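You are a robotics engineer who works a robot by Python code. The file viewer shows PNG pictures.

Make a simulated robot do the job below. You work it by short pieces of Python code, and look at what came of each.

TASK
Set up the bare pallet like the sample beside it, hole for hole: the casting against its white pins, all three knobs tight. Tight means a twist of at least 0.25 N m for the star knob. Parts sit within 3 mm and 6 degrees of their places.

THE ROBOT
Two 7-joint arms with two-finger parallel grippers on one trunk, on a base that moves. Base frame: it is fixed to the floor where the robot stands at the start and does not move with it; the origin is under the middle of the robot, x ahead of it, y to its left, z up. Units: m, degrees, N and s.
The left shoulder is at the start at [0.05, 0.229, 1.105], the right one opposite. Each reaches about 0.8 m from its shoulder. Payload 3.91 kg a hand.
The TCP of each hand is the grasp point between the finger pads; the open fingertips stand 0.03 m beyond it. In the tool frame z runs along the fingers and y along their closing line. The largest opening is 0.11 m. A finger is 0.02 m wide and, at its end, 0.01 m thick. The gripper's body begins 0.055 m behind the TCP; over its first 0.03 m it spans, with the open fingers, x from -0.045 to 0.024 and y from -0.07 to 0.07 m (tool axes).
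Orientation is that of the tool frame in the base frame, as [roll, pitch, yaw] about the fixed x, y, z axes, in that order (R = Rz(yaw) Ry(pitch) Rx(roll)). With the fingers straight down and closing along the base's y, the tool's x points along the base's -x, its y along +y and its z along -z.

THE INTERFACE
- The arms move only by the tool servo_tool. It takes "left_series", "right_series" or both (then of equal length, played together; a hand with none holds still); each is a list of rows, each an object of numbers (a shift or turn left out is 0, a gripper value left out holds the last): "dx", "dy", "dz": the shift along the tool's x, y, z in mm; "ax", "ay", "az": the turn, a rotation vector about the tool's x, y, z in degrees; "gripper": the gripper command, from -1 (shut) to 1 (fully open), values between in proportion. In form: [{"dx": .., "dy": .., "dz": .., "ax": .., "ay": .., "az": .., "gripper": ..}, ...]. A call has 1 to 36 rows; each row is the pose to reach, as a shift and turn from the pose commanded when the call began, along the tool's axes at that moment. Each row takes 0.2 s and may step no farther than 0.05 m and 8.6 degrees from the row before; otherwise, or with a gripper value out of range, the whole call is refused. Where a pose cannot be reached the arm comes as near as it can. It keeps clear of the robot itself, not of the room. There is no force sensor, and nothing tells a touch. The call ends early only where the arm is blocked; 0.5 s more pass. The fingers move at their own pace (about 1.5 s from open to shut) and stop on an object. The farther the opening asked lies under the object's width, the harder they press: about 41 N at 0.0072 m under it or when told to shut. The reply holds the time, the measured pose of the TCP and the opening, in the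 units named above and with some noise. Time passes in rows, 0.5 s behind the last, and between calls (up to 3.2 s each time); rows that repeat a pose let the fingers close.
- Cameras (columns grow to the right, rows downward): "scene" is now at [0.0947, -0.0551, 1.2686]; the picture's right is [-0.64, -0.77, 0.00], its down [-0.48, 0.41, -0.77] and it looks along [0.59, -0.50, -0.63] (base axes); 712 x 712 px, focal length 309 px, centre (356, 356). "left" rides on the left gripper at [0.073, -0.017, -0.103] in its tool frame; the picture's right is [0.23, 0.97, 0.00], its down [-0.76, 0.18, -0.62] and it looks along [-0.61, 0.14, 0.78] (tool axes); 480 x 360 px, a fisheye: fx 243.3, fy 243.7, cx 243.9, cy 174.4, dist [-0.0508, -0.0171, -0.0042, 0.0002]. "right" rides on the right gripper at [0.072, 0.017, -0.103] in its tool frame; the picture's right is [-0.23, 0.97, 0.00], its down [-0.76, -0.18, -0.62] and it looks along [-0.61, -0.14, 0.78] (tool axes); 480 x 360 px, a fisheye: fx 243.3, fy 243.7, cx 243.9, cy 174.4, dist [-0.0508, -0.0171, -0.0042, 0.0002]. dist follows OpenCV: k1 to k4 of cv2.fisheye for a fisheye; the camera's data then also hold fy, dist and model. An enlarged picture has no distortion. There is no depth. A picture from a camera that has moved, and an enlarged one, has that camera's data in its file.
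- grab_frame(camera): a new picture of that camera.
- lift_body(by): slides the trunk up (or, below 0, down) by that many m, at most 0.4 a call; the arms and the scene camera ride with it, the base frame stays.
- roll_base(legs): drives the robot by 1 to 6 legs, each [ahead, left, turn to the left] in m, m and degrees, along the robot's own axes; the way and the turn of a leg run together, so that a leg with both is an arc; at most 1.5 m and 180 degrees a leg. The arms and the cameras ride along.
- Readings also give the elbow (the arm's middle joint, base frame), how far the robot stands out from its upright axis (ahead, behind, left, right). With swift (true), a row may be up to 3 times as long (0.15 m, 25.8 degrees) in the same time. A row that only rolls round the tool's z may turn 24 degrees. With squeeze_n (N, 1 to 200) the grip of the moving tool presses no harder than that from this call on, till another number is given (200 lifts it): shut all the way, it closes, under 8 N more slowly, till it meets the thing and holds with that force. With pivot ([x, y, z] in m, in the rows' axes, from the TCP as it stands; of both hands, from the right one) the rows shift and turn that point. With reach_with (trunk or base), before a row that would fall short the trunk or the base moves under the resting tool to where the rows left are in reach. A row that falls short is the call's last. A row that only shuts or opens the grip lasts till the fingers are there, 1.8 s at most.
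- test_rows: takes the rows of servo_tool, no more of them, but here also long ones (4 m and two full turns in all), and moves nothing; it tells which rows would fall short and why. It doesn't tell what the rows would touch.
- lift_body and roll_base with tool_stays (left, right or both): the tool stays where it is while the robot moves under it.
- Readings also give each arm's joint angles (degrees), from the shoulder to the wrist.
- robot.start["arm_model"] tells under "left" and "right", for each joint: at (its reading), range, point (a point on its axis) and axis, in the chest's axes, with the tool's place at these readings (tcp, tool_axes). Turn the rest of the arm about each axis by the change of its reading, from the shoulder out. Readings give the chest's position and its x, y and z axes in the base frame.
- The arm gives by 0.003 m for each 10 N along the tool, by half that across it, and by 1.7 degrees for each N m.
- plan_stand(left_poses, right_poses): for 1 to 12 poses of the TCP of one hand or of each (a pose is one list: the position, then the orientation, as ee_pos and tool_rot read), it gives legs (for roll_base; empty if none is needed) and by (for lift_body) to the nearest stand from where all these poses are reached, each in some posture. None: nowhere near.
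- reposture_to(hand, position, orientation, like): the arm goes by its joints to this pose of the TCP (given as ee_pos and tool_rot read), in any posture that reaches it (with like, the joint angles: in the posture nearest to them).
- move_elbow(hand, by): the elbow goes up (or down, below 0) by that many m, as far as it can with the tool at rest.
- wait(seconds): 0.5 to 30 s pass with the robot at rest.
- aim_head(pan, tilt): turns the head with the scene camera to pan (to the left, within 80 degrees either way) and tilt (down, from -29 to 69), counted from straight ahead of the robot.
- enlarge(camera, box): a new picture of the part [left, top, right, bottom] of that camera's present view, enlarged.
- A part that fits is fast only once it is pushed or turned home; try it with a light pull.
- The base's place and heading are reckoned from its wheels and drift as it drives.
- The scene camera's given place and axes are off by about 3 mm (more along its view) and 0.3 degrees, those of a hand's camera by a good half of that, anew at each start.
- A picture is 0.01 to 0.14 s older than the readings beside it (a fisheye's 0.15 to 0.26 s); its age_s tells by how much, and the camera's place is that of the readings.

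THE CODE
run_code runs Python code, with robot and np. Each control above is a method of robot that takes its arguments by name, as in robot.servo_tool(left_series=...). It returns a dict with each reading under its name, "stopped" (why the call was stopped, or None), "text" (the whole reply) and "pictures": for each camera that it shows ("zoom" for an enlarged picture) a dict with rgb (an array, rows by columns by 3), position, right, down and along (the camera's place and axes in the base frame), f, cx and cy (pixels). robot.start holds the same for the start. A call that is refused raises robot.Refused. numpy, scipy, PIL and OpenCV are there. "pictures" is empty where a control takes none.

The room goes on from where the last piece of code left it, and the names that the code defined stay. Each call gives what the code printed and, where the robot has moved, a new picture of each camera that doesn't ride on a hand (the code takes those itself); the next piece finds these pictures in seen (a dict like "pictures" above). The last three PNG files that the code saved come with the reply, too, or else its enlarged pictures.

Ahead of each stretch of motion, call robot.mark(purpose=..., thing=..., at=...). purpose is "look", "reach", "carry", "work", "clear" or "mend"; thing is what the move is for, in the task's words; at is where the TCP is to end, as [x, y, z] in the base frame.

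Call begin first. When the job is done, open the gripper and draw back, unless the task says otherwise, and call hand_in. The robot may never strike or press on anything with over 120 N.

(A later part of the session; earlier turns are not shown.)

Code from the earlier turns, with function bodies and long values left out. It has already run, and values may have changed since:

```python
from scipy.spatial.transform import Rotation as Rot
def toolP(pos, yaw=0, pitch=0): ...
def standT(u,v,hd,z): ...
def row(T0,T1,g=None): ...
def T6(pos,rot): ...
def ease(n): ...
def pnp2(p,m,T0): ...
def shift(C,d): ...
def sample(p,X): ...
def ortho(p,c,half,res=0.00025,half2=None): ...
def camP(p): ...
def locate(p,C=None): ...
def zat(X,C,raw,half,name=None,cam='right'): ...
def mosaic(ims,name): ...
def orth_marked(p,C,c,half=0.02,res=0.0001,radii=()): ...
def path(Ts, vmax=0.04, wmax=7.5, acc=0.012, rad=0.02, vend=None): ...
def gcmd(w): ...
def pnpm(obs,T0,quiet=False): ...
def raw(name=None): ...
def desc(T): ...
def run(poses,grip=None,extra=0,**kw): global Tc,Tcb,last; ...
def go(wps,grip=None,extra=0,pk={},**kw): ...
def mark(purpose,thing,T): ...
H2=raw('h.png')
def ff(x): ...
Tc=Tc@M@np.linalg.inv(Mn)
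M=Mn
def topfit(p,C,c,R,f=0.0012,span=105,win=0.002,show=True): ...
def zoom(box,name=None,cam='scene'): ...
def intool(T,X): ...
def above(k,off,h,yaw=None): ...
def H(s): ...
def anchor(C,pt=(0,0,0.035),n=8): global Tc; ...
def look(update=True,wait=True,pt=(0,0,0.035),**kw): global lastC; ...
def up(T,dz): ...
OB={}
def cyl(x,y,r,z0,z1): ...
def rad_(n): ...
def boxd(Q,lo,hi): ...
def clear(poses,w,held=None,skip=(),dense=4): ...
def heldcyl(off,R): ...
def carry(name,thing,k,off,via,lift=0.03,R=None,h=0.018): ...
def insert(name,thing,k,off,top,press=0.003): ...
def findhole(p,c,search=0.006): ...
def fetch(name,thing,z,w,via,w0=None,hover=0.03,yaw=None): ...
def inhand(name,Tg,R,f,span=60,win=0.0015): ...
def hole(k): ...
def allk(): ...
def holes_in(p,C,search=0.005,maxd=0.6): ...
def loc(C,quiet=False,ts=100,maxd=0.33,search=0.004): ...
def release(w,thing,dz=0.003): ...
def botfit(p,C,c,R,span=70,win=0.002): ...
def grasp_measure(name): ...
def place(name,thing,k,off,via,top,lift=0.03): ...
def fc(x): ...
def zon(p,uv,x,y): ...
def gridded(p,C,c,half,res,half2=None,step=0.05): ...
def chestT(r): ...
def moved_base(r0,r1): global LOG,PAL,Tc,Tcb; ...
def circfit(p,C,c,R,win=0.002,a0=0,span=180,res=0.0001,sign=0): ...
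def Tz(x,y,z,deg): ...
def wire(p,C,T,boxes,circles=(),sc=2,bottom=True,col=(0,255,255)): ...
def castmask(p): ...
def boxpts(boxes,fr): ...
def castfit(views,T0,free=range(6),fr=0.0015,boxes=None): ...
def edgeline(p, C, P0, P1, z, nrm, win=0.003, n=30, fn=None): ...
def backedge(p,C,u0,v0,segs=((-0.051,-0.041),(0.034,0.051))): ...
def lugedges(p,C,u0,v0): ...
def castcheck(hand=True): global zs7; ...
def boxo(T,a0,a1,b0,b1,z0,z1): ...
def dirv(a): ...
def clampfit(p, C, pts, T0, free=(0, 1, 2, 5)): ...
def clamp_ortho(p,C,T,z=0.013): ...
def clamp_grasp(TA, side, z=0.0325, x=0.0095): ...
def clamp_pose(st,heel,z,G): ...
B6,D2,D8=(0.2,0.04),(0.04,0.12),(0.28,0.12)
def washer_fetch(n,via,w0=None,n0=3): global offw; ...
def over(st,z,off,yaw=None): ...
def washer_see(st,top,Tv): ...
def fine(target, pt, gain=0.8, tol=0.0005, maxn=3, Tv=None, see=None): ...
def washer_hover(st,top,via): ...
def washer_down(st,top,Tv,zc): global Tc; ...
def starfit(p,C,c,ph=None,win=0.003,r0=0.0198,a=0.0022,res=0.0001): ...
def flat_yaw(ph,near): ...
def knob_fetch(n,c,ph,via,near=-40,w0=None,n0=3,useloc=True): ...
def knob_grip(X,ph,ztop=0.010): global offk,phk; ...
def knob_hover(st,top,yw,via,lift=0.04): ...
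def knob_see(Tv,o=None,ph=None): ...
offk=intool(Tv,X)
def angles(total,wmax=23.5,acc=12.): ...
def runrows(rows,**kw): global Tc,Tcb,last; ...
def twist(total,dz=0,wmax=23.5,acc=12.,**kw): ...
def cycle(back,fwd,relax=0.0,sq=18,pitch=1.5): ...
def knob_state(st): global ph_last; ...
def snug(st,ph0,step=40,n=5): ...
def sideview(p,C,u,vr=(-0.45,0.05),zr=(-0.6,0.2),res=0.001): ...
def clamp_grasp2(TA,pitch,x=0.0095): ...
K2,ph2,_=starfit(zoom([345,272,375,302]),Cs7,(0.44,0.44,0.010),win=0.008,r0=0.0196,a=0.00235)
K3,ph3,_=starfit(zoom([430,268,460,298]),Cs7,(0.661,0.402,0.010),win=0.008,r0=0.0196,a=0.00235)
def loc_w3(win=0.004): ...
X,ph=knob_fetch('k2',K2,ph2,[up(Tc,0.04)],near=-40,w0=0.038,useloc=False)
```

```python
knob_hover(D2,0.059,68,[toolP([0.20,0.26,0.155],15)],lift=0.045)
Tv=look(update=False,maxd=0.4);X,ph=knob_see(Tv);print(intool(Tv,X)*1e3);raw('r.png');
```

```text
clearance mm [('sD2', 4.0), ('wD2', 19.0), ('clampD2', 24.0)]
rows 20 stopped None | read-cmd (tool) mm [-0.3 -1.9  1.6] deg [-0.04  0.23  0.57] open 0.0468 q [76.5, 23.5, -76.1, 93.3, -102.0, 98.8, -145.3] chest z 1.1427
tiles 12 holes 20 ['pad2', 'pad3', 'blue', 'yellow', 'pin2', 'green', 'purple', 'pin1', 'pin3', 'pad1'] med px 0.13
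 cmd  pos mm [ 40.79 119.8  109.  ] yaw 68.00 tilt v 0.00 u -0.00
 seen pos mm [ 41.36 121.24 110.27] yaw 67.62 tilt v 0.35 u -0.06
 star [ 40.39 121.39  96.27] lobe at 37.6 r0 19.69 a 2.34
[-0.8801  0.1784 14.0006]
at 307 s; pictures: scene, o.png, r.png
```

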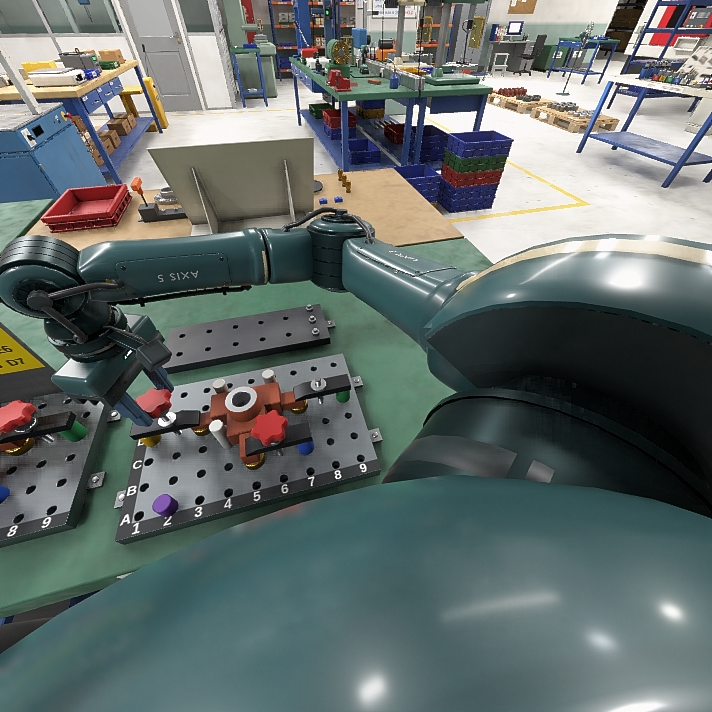

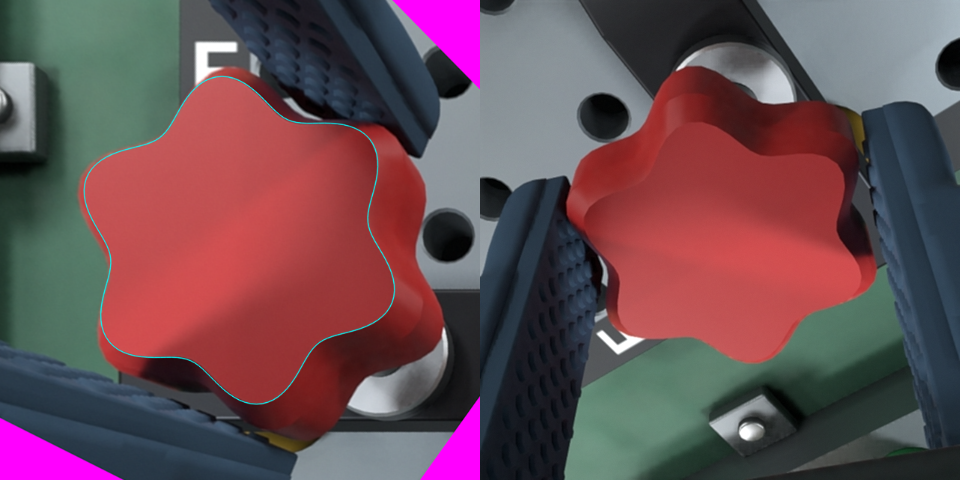

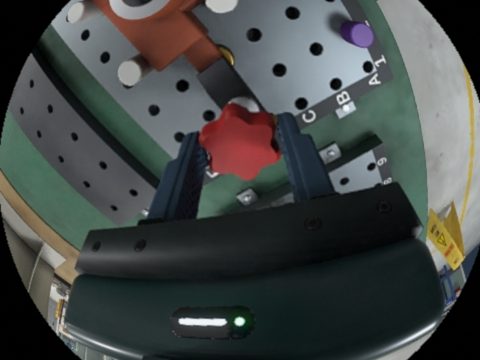

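```python
offk=intool(Tv,X);offb=offk+[0,0,0.031]
e=np.array(D2+(0.061,))-(Tv@np.r_[offb,1])[:3];print(e*1e3)
pb=(Tc@np.r_[offb,1])[:3]+e*[0.75,0.75,1]
T=over(pb[:2],pb[2],offb,82);go([T],pk=dict(acc=0.012,wmax=8))
Tv=look(update=False,maxd=0.4);print((np.array(D2+(0.061,))-(Tv@np.r_[offb,1])[:3])*1e3)
```

```text
[-0.2019 -1.3595 -4.2719]
rows 5 stopped None | read-cmd (tool) mm [-0.2 -1.1  2.1] deg [-0.12  0.21  0.07] open 0.0468 q [76.9, 23.5, -77.4, 93.4, -101.6, 97.8, -159.3] chest z 1.1427
tiles 10 holes 16 ['yellow', 'pad2', 'pad1', 'blue', 'pin2', 'purple', 'pin1'] med px 0.117
 cmd  pos mm [ 40.65 118.99 104.73] yaw 82.00 tilt v 0.00 u -0.00
 seen pos mm [ 40.92 119.23 105.53] yaw 82.04 tilt v 0.12 u -0.18
[0.076  0.9706 0.4651]
at 309 s; pictures: scene, 1602_zoom.png, 1603_zoom.png, 1604_zoom.png
```

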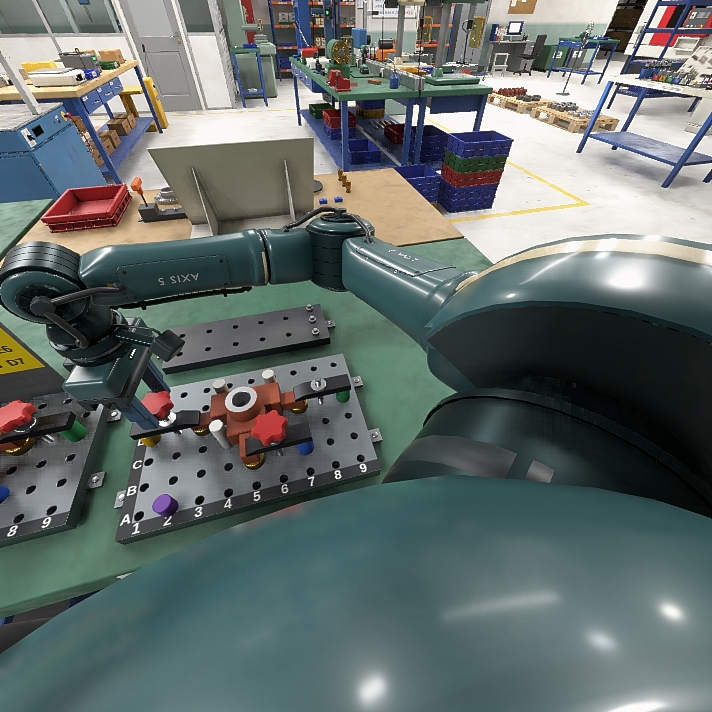

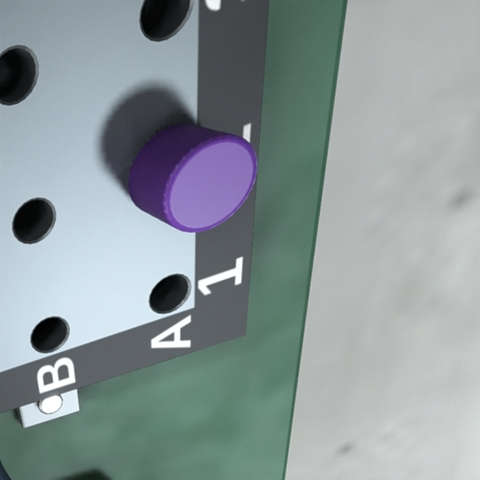

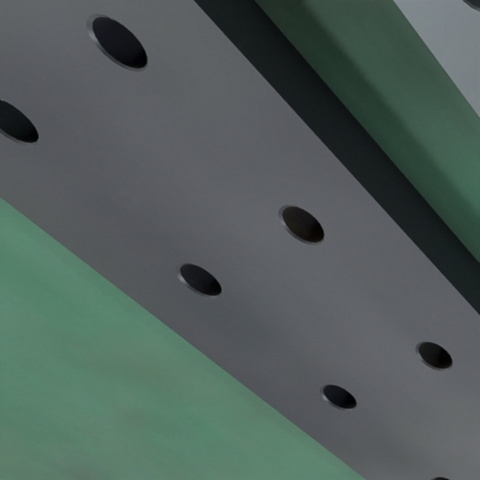

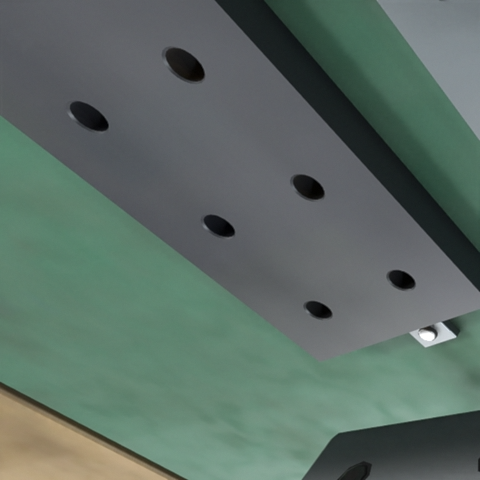

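```python
e=np.array(D2+(0.061,))-(Tv@np.r_[offb,1])[:3]
Tc[:3,3]=np.array(D2+(0.061,))-e*[0.7,0.7,1]-Tc[:3,:3]@offb
T=over(D2,0.059-0.0095,offb,82);mark('work','star knob',over(D2,0.0761,offk,82))
P=[over(D2,0.060,offb,82)]+path([over(D2,0.060,offb,82),T],acc=0.002,vmax=0.004)
run(P)
Tv=look(update=False,maxd=0.4);X,ph=knob_see(Tv);print(intool(Tv,X)*1e3,(Tv@np.r_[offb,1])[:3]*1e3)
z_,ph=knob_state(D2)
```

```text
rows 6 stopped None | read-cmd (tool) mm [ 0.8 -2.5 -0.4] deg [-0.22  0.31  0.17] open 0.0468 q [76.0, 23.6, -78.0, 92.9, -102.3, 96.8, -159.8] chest z 1.1428
tiles 10 holes 17 ['yellow', 'pad2', 'pad1', 'blue', 'pin2', 'purple', 'pin1'] med px 0.149
 cmd  pos mm [ 40.9  120.05  94.5 ] yaw 82.00 tilt v 0.00 u -0.00
 seen pos mm [ 41.09 120.14  96.11] yaw 82.02 tilt v 0.09 u -0.37
 star [ 40.19 119.99  82.11] lobe at 51.8 r0 19.6 a 2.37
[-0.8609  0.1801 14.0006] [ 40.1162 119.7931  51.1098]
tiles 10 holes 17 ['yellow', 'pad2', 'pad1', 'blue', 'pin2', 'purple', 'pin1'] med px 0.18
 cmd  pos mm [ 40.9  120.05  94.5 ] yaw 82.00 tilt v 0.00 u -0.00
 seen pos mm [ 41.05 120.09  96.06] yaw 82.02 tilt v 0.09 u -0.35
 star [ 40.15 119.94  82.06] lobe at 51.7 r0 19.6 a 2.37
 knob top z 81.81 | star rel tool 29.7 | yaw lag 0.02 | elbow [0.5187, -0.367, 1.0762]
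at 311 s; pictures: scene, o.png
```

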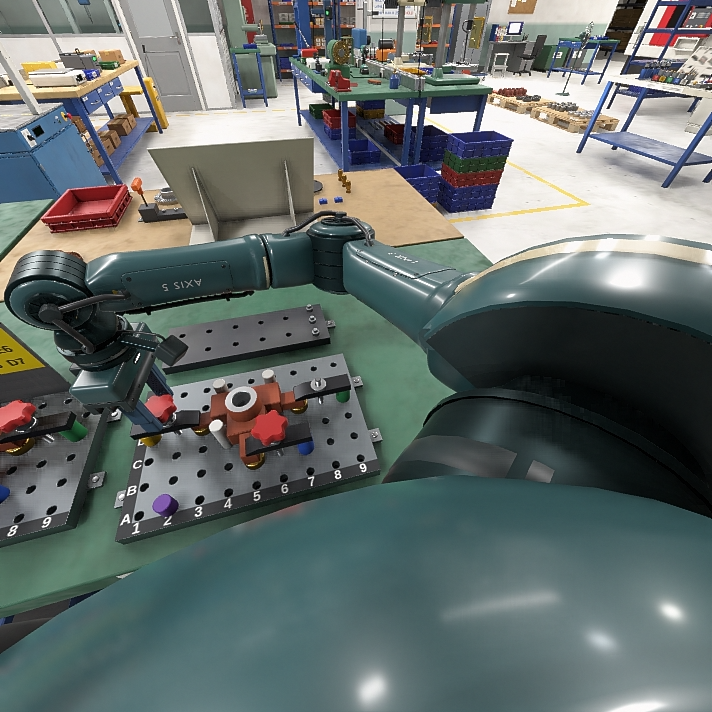

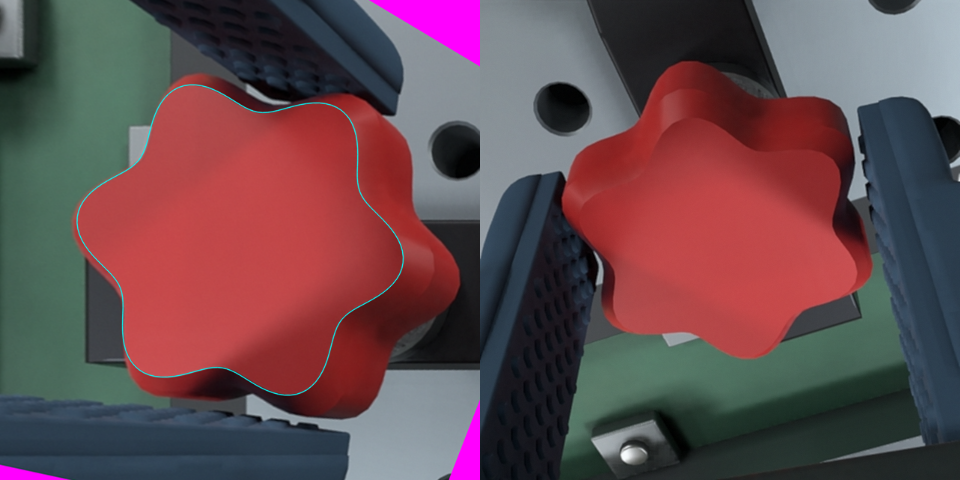

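```python
def twist_o(total,dz,o,**kw):
    rows=[]
    for a in angles(total):
        s=(o-Rot.from_euler('z',a,degrees=True).apply(o))*1e3
        rows.append(dict(az=float(a),dz=float(dz*a/total),dx=float(round(s[0],3)),dy=float(round(s[1],3))))
    return rows
c_=clear([over(D2,0.044,offb,y) for y in np.arange(82,-240,-20)],0.060,skip=('sD2','wD2'))
o_=np.array([offk[0],offk[1],0]);rows=twist_o(320,1.4,o_)
tx=robot.test_rows(right_series=rows)['text'];print(tx)
if c_>0.003 and tx.startswith('every'):
    try: runrows(rows)
    except robot.Refused as ex:
        print(ex)
    else: z_,ph=knob_state(D2)
```

```text
clearance mm [('clampD2', 19.0), ('castbody', 26.9), ('castL', 32.0)]
every row is in reach
rows 16 t 314.9 stopped None | read-cmd mm [ 1.6 -0.8  0. ] deg [-0.29  0.17  0.57] open 0.0468 q [70.3, 22.1, -70.8, 92.7, -107.9, 101.8, 159.1]
tiles 8 holes 18 ['yellow', 'pad1', 'pad2', 'blue', 'pin1'] med px 0.27
 cmd  pos mm [ 40.65 120.62  93.1 ] yaw 122.00 tilt v 0.00 u -0.00
 seen pos mm [ 40.6  120.02  94.41] yaw 121.48 tilt v -0.08 u -0.12
 star [ 39.95 119.43  80.41] lobe at 31.5 r0 19.59 a 2.36
 knob top z 80.75 | star rel tool 30.0 | yaw lag -0.52 | elbow [0.5119, -0.3604, 1.0533]
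at 315 s; pictures: scene, o.png
```

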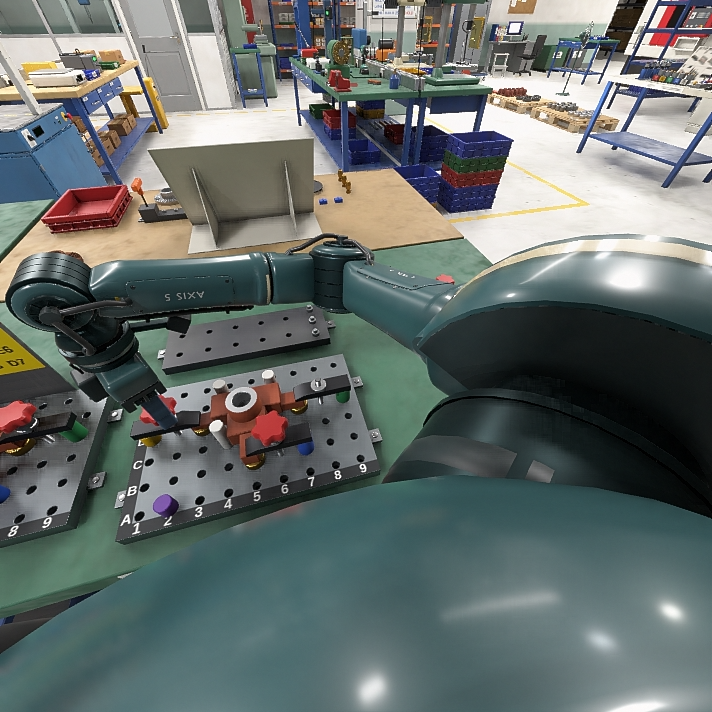

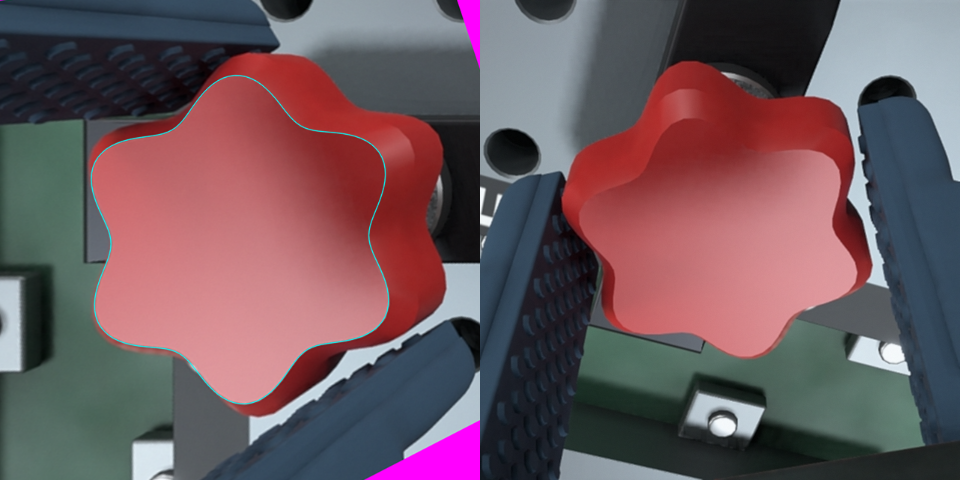

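```python
def cycle2(back,fwd,relax=0.0,sq=25,pitch=1.5,sh=(0,0)):
    b=dict(dx=float(sh[0]),dy=float(sh[1])) if any(sh) else {}
    rows=[]
    if relax: rows.append(dict(dz=-relax))
    rows.append(dict(dz=-relax,gripper=gcmd(0.060)))
    A=angles(-back)
    rows+=[dict(dz=-relax,az=float(a),**b) for a in A]
    rows.append(dict(dz=-relax,az=-back,gripper=-1,**b))
    if fwd: rows+=[dict(dz=float(-relax+pitch*a/360),az=float(a-back),**b) for a in angles(fwd)]
    runrows(rows,squeeze_n=sq)
cycle2(320,320,relax=1.3,sh=(offk[0]*1e3,offk[1]*1e3))
offk=np.array([0,0,0.014]);z_,ph=knob_state(D2)
```

```text
rows 35 t 323.9 stopped None | read-cmd mm [ 1.3 -1.4  1.4] deg [-0.19  0.17  0.47] open 0.0492 q [69.9, 22.1, -70.6, 92.9, -108.4, 101.7, 159.1]
tiles 8 holes 17 ['yellow', 'pad1', 'pad2', 'blue', 'pin1'] med px 0.245
 cmd  pos mm [ 40.   120.    93.07] yaw 122.00 tilt v 0.00 u -0.00
 seen pos mm [ 39.86 119.59  92.94] yaw 121.62 tilt v 0.14 u -0.08
 star [ 39.83 119.47  78.94] lobe at 11.0 r0 19.6 a 2.35
 knob top z 79.43 | star rel tool 9.3 | yaw lag -0.38 | elbow [0.5139, -0.3652, 1.0491]
at 324 s; pictures: scene, o.png
```

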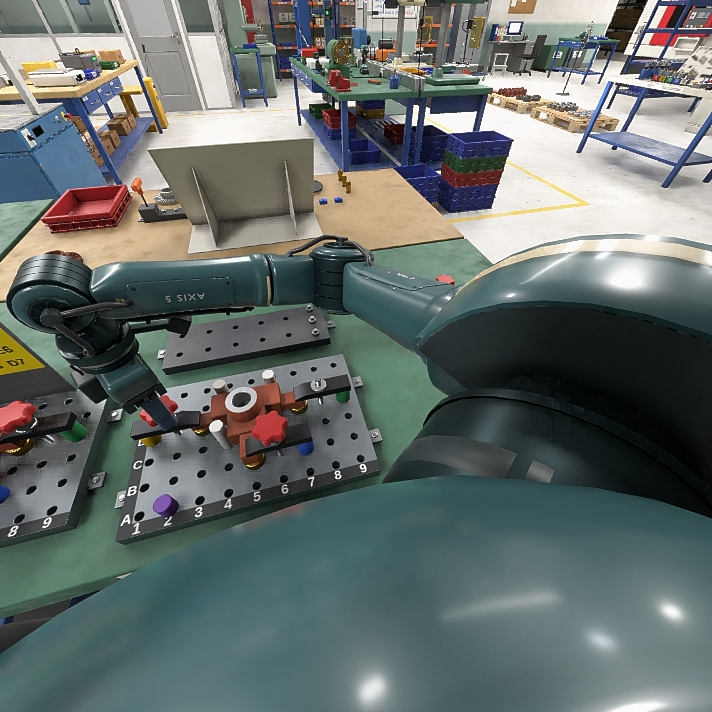

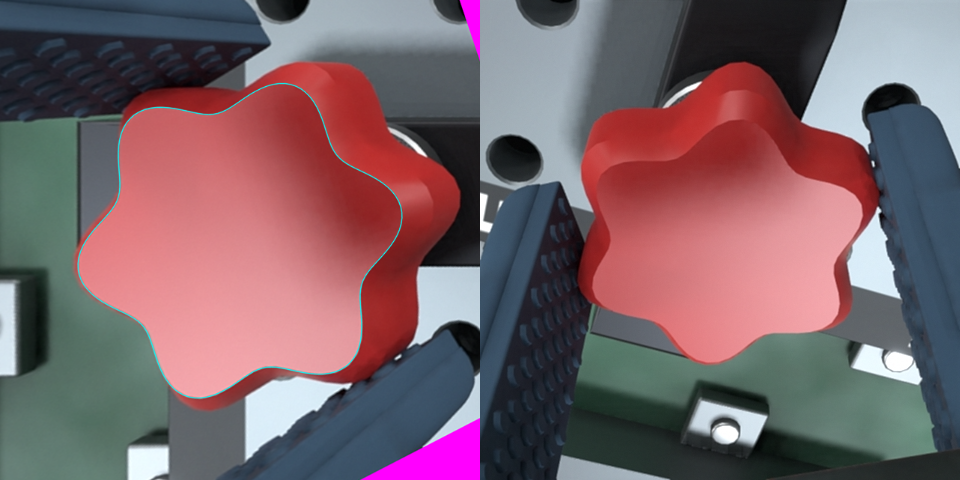

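```python
cycle2(320,320);cycle2(320,320);z_,ph=knob_state(D2)
```

```text
rows 34 t 332.8 stopped None | read-cmd mm [ 1.9 -1.4  1.4] deg [-0.39 -0.04  0.47] open 0.0488 q [69.7, 22.1, -70.5, 92.8, -108.4, 101.7, 158.9]
rows 34 t 341.2 stopped None | read-cmd mm [1.4 0.4 1.7] deg [-0.29  0.07  0.47] open 0.0471 q [70.1, 22.2, -71.5, 92.7, -108.1, 101.0, 159.0]
tiles 8 holes 17 ['yellow', 'pad1', 'pad2', 'blue', 'pin1'] med px 0.235
 cmd  pos mm [ 40.  120.   90.4] yaw 122.00 tilt v 0.00 u -0.00
 seen pos mm [ 40.15 119.74  90.48] yaw 121.70 tilt v 0.04 u -0.08
 star [ 40.02 119.5   76.48] lobe at 31.1 r0 19.56 a 2.37
 knob top z 76.69 | star rel tool 29.4 | yaw lag -0.3 | elbow [0.5138, -0.3652, 1.0489]
at 342 s; pictures: scene, o.png
```

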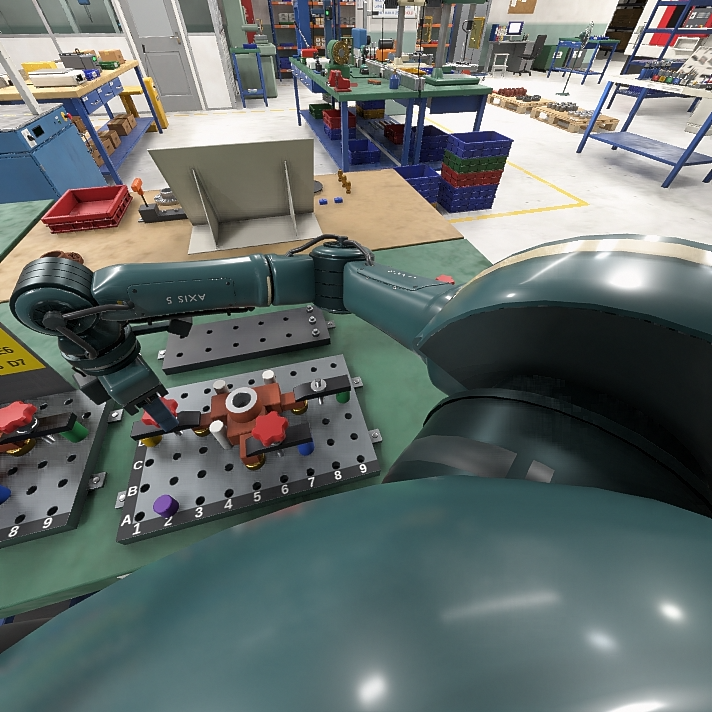

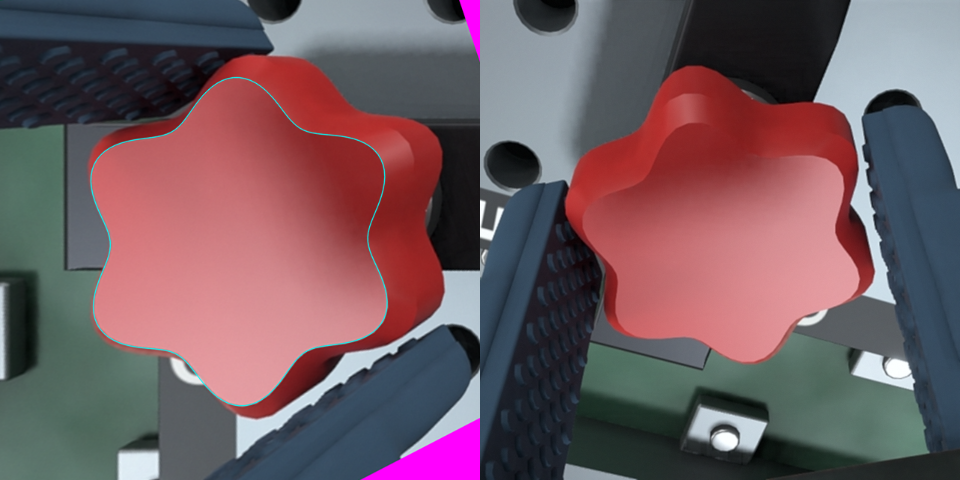

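```python
ph0=ph
cycle2(240,170,sq=36);z_,ph=knob_state(D2);print('short of the hand by',(ph-(ph0-170)+5)%60-5)
```

```text
rows 25 t 348.1 stopped None | read-cmd mm [-0.1  1.1  1.5] deg [-0.26  0.08  0.17] open 0.047 q [74.2, 23.2, -77.0, 92.9, -104.5, 97.2, 90.1]
tiles 12 holes 18 [] med px 0.179
 cmd  pos mm [ 40.   120.    89.69] yaw -168.00 tilt v 0.00 u -0.00
 seen pos mm [ 39.93 119.14  89.91] yaw -167.99 tilt v -0.18 u 0.31
 star [ 40.09 119.61  75.92] lobe at 41.1 r0 19.49 a 2.35
 knob top z 76.53 | star rel tool 29.1 | yaw lag 0.01 | elbow [0.5171, -0.3658, 1.0675]
short of the hand by 0.048594110741305485
at 349 s; pictures: scene, o.png
```

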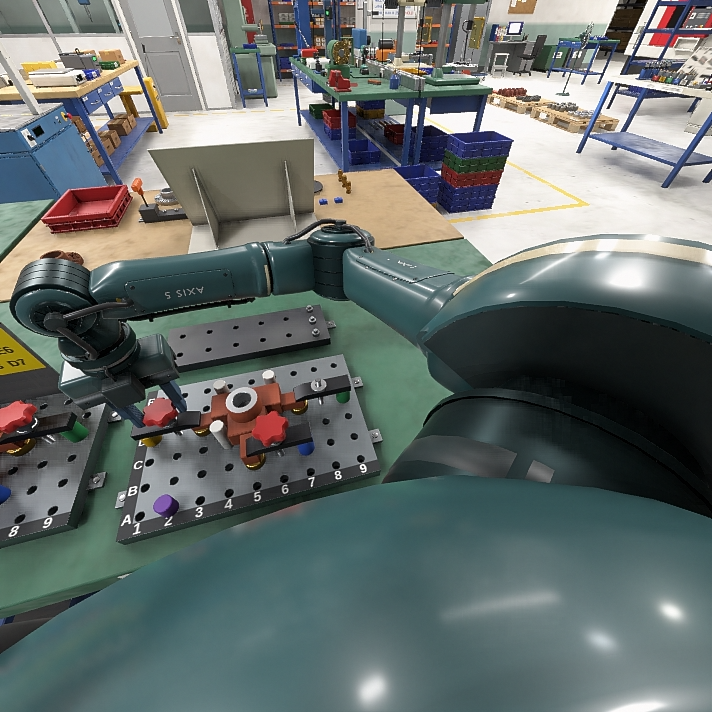

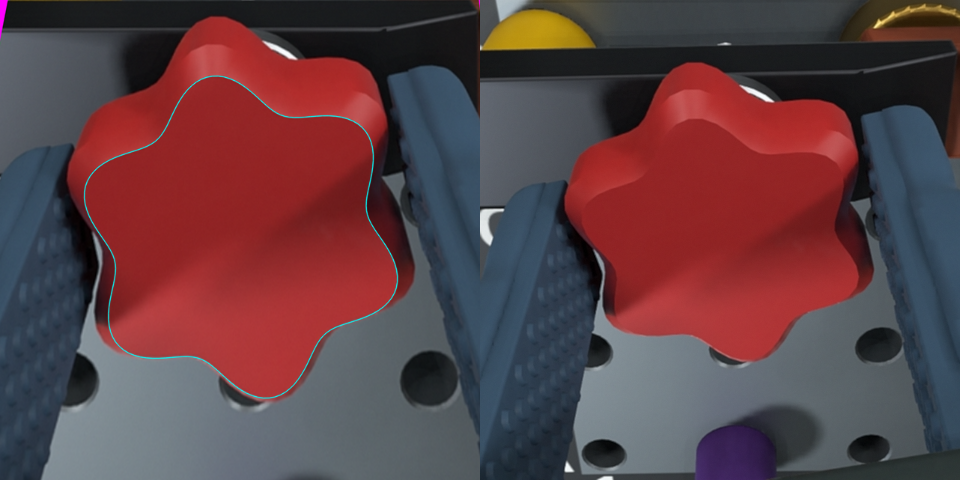

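```python
ph=snug(D2,ph,step=35,n=2)
```

```text
rows 5 t 350.0 stopped None | read-cmd mm [ 1.8 -0.3  1.7] deg [-0.33 -0.04 -0.83] open 0.047 q [72.2, 22.8, -74.4, 92.7, -106.1, 98.9, 123.4]
tiles 9 holes 11 [] med px 0.144
 cmd  pos mm [ 40.   120.    89.55] yaw 157.00 tilt v 0.00 u -0.00
 seen pos mm [ 39.78 119.42  89.81] yaw 158.06 tilt v -0.04 u -0.14
 star [ 40.08 119.7   75.81] lobe at 7.7 r0 19.58 a 2.35
 knob top z 76.11 | star rel tool 29.7 | yaw lag 1.06 | elbow [0.5159, -0.3669, 1.0627]
 knob turned 33.4 of 35
at 350 s; pictures: scene, o.png
```

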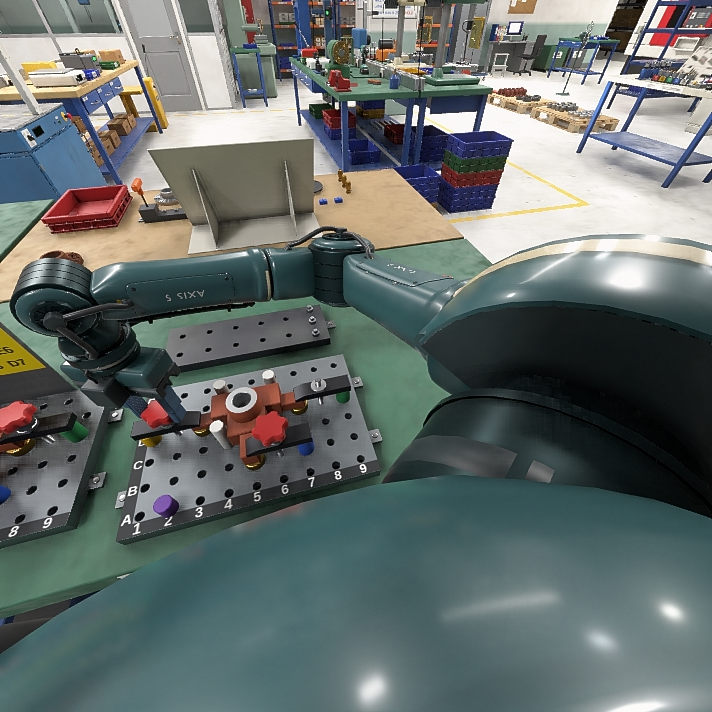

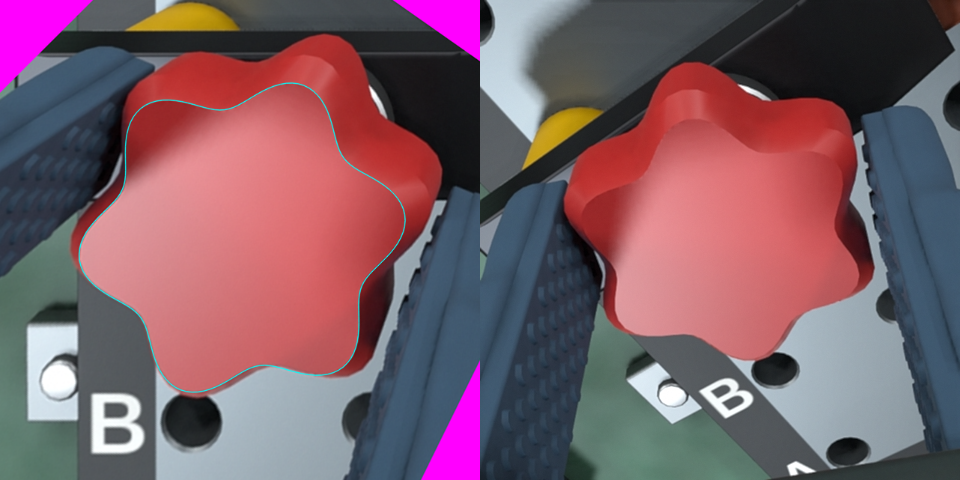

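```python
mark('clear','star knob',up(Tc,0.05))
runrows([dict(gripper=gcmd(0.062))],squeeze_n=200)
Tv=look(update=False,maxd=0.4,search=0.005)
g=zat((Tv@np.r_[offk,1])[:3],Tv@M,H2,60);X,ph,im=starfit(g,Tv@M,(Tv@np.r_[offk,1])[:3],win=0.002,r0=0.0196,a=0.00235)
anchor(lastC);OB['kD2']=cyl(0.04,0.12,0.025,0.060,0.0761)
yw=flat_yaw(ph3,-70);Tt=toolP([K3[0],K3[1],0.025],yw);T=up(Tt,0.027)
via=[up(Tc,0.055),toolP([0.33,0.25,0.15],225)]
P=path([Tc]+via+[up(T,0.02),T],acc=0.012,vmax=0.045,rad=0.015)
print(len(P),clear(P,0.062),robot.test_rows(right_series=[row(Tc,x) for x in P+[Tt]])['text'])
```

```text
rows 1 t 351.0 stopped None | read-cmd mm [ 1.9 -0.3  1.7] deg [-0.33 -0.03  0.27] open 0.0621 q [72.2, 22.8, -74.4, 92.7, -106.2, 98.9, 124.5]
tiles 9 holes 8 [] med px 0.133
 cmd  pos mm [ 40.   120.    89.55] yaw 157.00 tilt v 0.00 u -0.00
 seen pos mm [ 39.9  119.51  89.77] yaw 156.89 tilt v 0.05 u -0.12
 star [ 40.15 119.7   75.77] lobe at 7.6 r0 19.58 a 2.35
 clearance mm [('kD2', 6.0), ('k3', 11.1), ('clampD2', 21.2)]
24 0.00599218317999867 every row is in reach
at 352 s; pictures: scene, 1716_zoom.png, 1717_zoom.png, 1718_zoom.png
```

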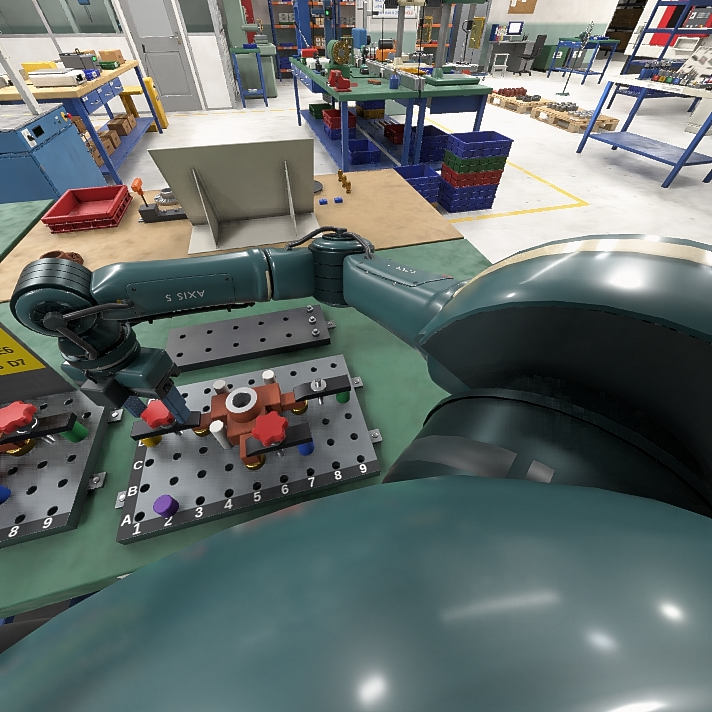

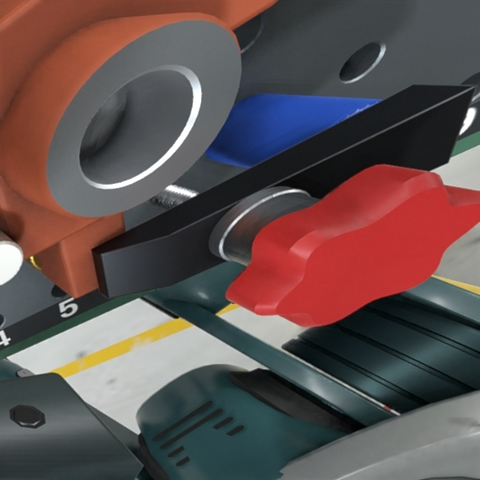

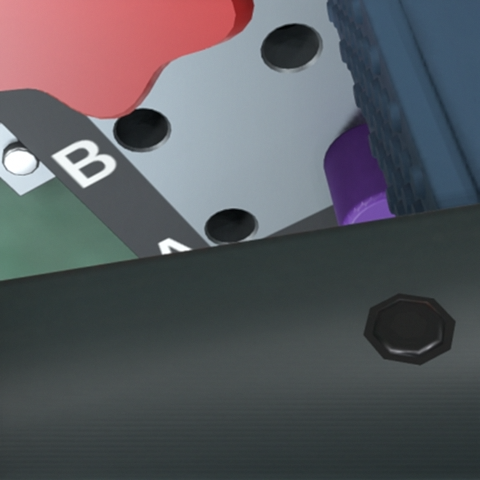

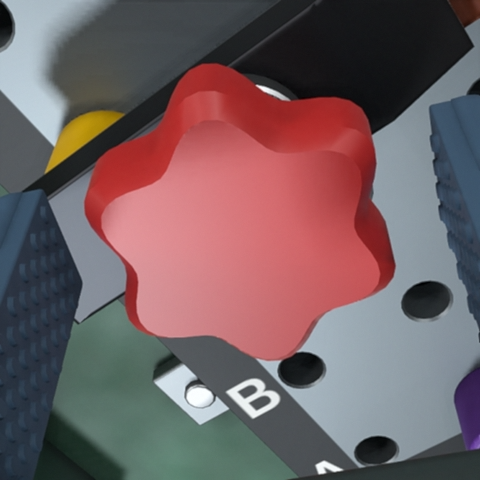

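```python
X,ph=knob_fetch('k3',K3,ph3,via,near=-70,useloc=False)
print((X-K3)*1e3);raw('r.png');
```

```text
clearance mm [('kD2', 6.0), ('k3', 11.1), ('clampD2', 21.2)]
rows 24 stopped None | read-cmd (tool) mm [-0.7 -3.1  2.2] deg [0.47 0.1  0.42] open 0.0621 q [61.4, 76.6, -68.6, 36.4, -88.3, 81.4, -120.4] chest z 1.1447
 star [661.17 404.67  11.  ] lobe at 24.1 r0 19.83 a 2.36
[0.0521 2.8136 1.    ]
at 357 s; pictures: scene, o.png, r.png
```

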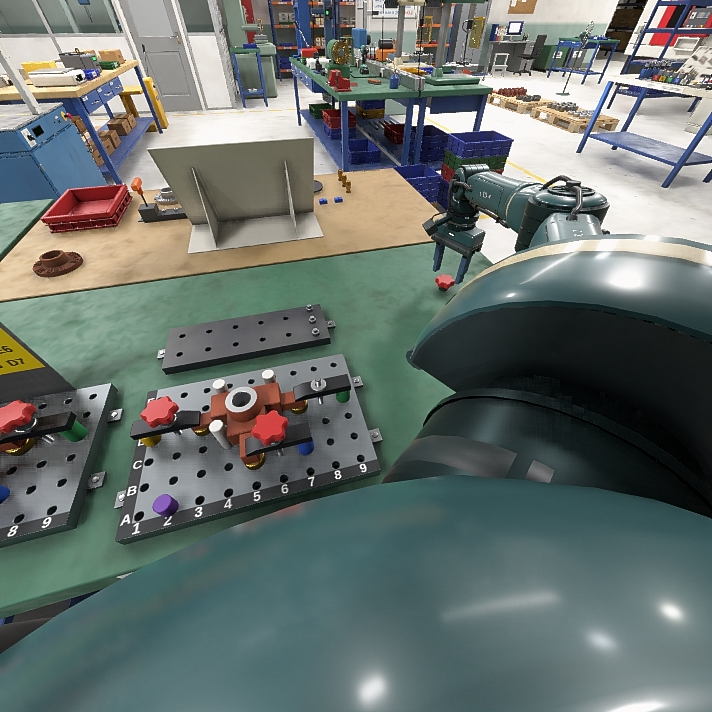

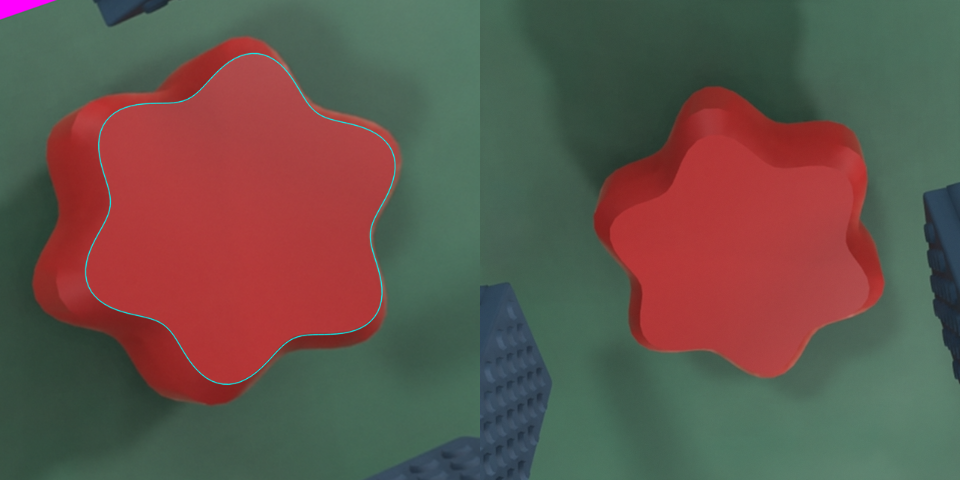

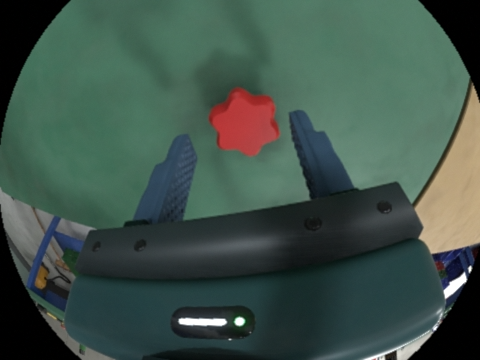

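```python
c=(X[0],X[1],0.0126);g=zat(c,Tc@M,H2,55);X,ph,im=starfit(g,Tc@M,c,ph=ph,win=0.003,r0=0.0196,a=0.00235)
knob_grip(X,ph,ztop=0.0126);OB.pop('k3')
for yw in (65,72,78,85):
    T=over(D8,0.067+0.036,offk,yw)
    P=path([Tc,up(Tc,0.05),toolP([0.42,0.22,0.15],20),up(T,0.01),T],acc=0.011,vmax=0.04,wmax=8.0,rad=0.012)
    print(yw,len(P),robot.test_rows(right_series=[row(Tc,x) for x in P])['text'][:400])
```

```text
star [660.35 404.47  12.6 ] lobe at 24.1 r0 19.63 a 2.33
rows 6 stopped None | read-cmd (tool) mm [-1.3 -1.3  2.8] deg [0.47 0.1  0.6 ] open 0.0468 q [59.4, 72.8, -68.6, 30.6, -87.2, 78.7, -123.1] chest z 1.1446
 star [660.43 404.65  12.6 ] lobe at 24.0 r0 19.67 a 2.34
 top centre in hand [-0.15  0.13 14.  ] turn -0.2
65 22 every row is in reach
72 23 every row is in reach
78 24 every row is in reach
85 24 every row is in reach
at 360 s; pictures: scene, o.png
```

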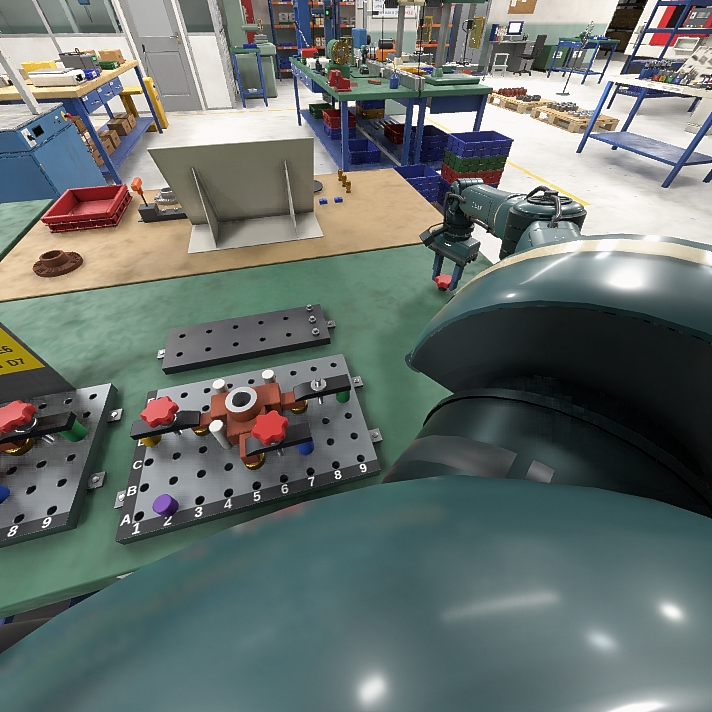

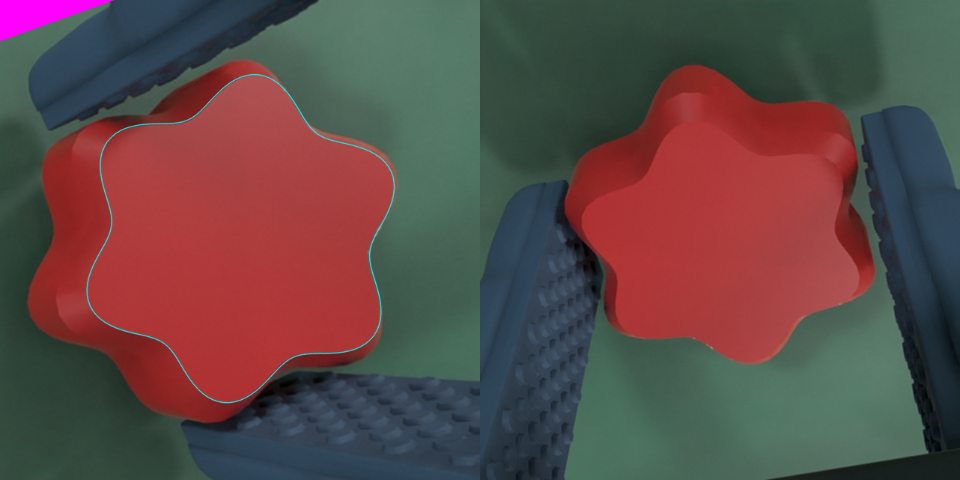

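```python
knob_hover(D8,0.067,75,[toolP([0.42,0.22,0.15],20)],lift=0.045)
Tv=look(update=False,maxd=0.4);X,ph=knob_see(Tv);print(intool(Tv,X)*1e3);raw('r.png');
```

```text
clearance mm [('sD8', 4.0), ('wD8', 19.0), ('clampD8', 24.0)]
rows 23 stopped None | read-cmd (tool) mm [ 0.  -1.5  1.4] deg [-0.38  0.03  0.17] open 0.0468 q [66.9, 70.5, -68.5, 132.7, -95.7, 94.3, -159.6] chest z 1.1452
tiles 10 holes 14 ['green', 'pin3', 'pad3'] med px 0.18
 cmd  pos mm [280.18 120.09 117.  ] yaw 75.00 tilt v 0.00 u -0.00
 seen pos mm [280.3  119.99 115.79] yaw 74.96 tilt v 0.58 u -0.28
 star [280.02 119.84 101.79] lobe at 44.4 r0 19.64 a 2.36
[-0.1153  0.1163 13.9996]
at 366 s; pictures: scene, o.png, r.png
```

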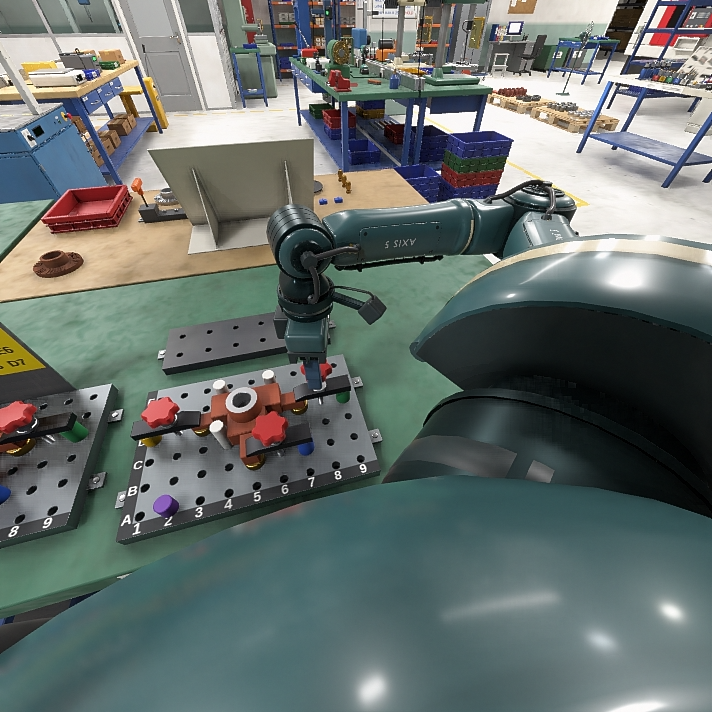

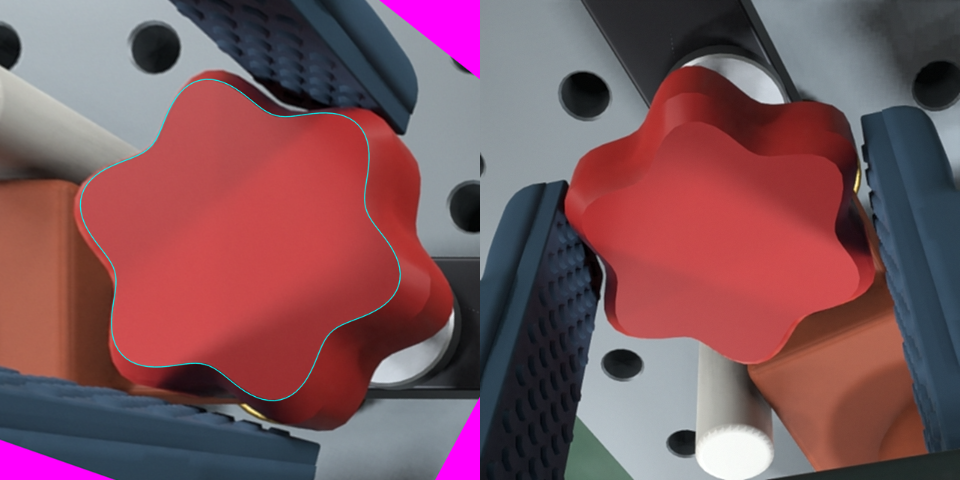

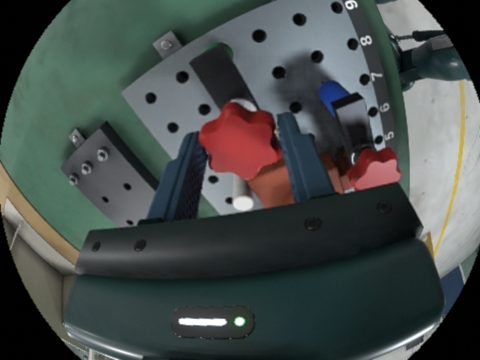

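```python
offk=intool(Tv,X);offb=offk+[0,0,0.031]
e=np.array(D8+(0.069,))-(Tv@np.r_[offb,1])[:3];print(e*1e3)
Tc[:3,3]=np.array(D8+(0.069,))-e*[0.6,0.6,1]-Tc[:3,:3]@offb
T=over(D8,0.067-0.0095,offb,75);mark('work','star knob',over(D8,0.0841,offk,75))
go([T],pk=dict(acc=0.002,vmax=0.004))
z_,ph=knob_state(D8)
c_=clear([over(D8,0.052,offb,y) for y in np.arange(75,-246,-20)],0.060,skip=('sD8','wD8'))
o_=np.array([offk[0],offk[1],0]);rows=twist_o(320,1.4,o_)
print(robot.test_rows(right_series=rows)['text'])
```

```text
[ 0.2994  0.3106 -1.7903]
rows 6 stopped None | read-cmd (tool) mm [ 0.8 -1.5 -0.8] deg [-0.28  0.03  0.17] open 0.0468 q [65.4, 70.5, -69.5, 132.4, -97.7, 92.9, -159.8] chest z 1.1453
tiles 10 holes 13 ['pin3', 'pad3'] med px 0.217
 cmd  pos mm [280.14 120.08 102.5 ] yaw 75.00 tilt v 0.00 u -0.00
 seen pos mm [280.41 120.09 104.12] yaw 74.98 tilt v 0.52 u -0.25
 star [280.09 119.9   90.12] lobe at 44.7 r0 19.57 a 2.34
 knob top z 89.93 | star rel tool 29.7 | yaw lag -0.02 | elbow [0.3855, -0.5775, 1.0984]
 clearance mm [('clampD8', 19.0), ('clampB6', 31.6), ('castR', 32.0)]
every row is in reach
at 367 s; pictures: scene, o.png
```

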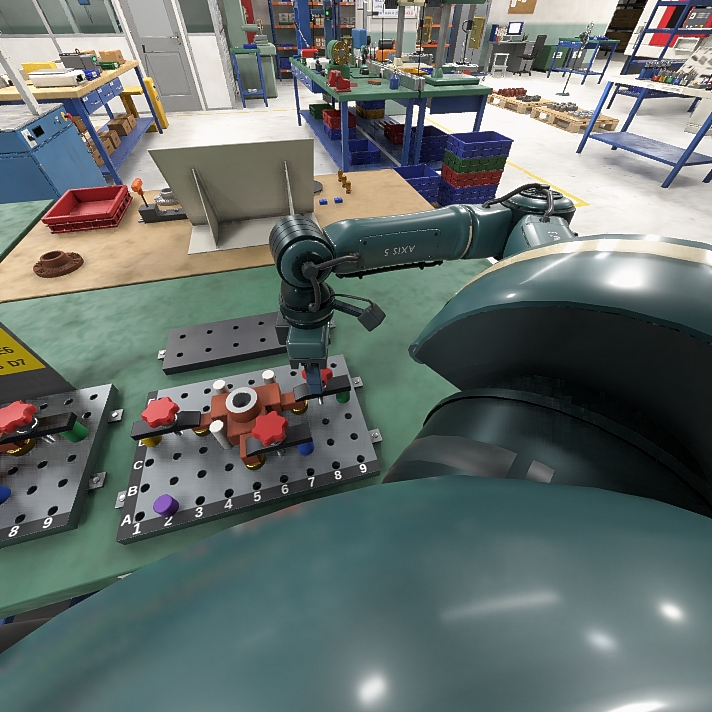

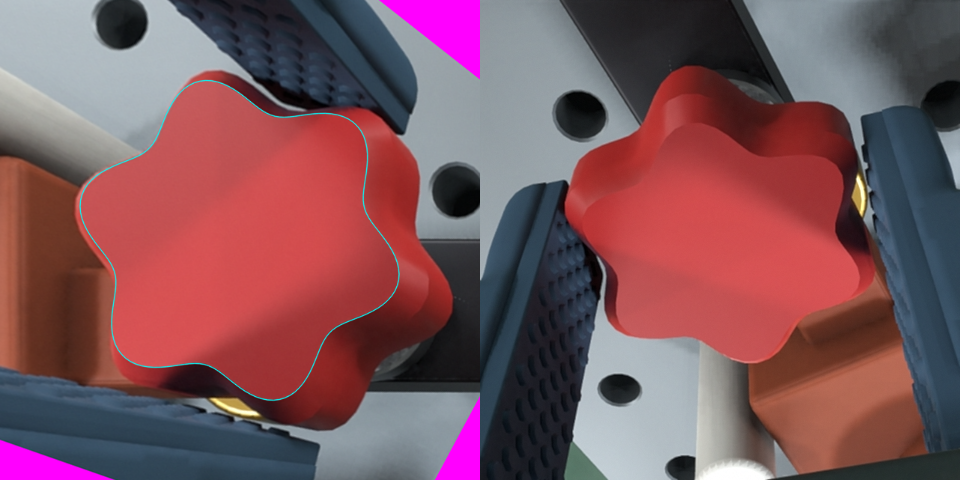

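```python
twist(320,1.4);z_,ph=knob_state(D8)
```

```text
rows 16 t 371.0 stopped None | read-cmd mm [ 0.9 -1.9 -0.4] deg [-0.27  0.2   0.67] open 0.0468 q [59.8, 69.2, -62.9, 132.2, -98.6, 95.8, 160.5]
tiles 11 holes 20 ['pad2', 'pad3', 'yellow', 'pin2', 'green', 'purple', 'pin3'] med px 0.137
 cmd  pos mm [280.14 120.08 101.1 ] yaw 115.00 tilt v 0.00 u -0.00
 seen pos mm [280.03 120.03 102.54] yaw 114.55 tilt v -0.01 u -0.22
 star [279.95 119.78  88.54] lobe at 24.4 r0 19.59 a 2.34
 knob top z 88.68 | star rel tool 29.9 | yaw lag -0.45 | elbow [0.3879, -0.5762, 1.0881]
at 371 s; pictures: scene, o.png
```

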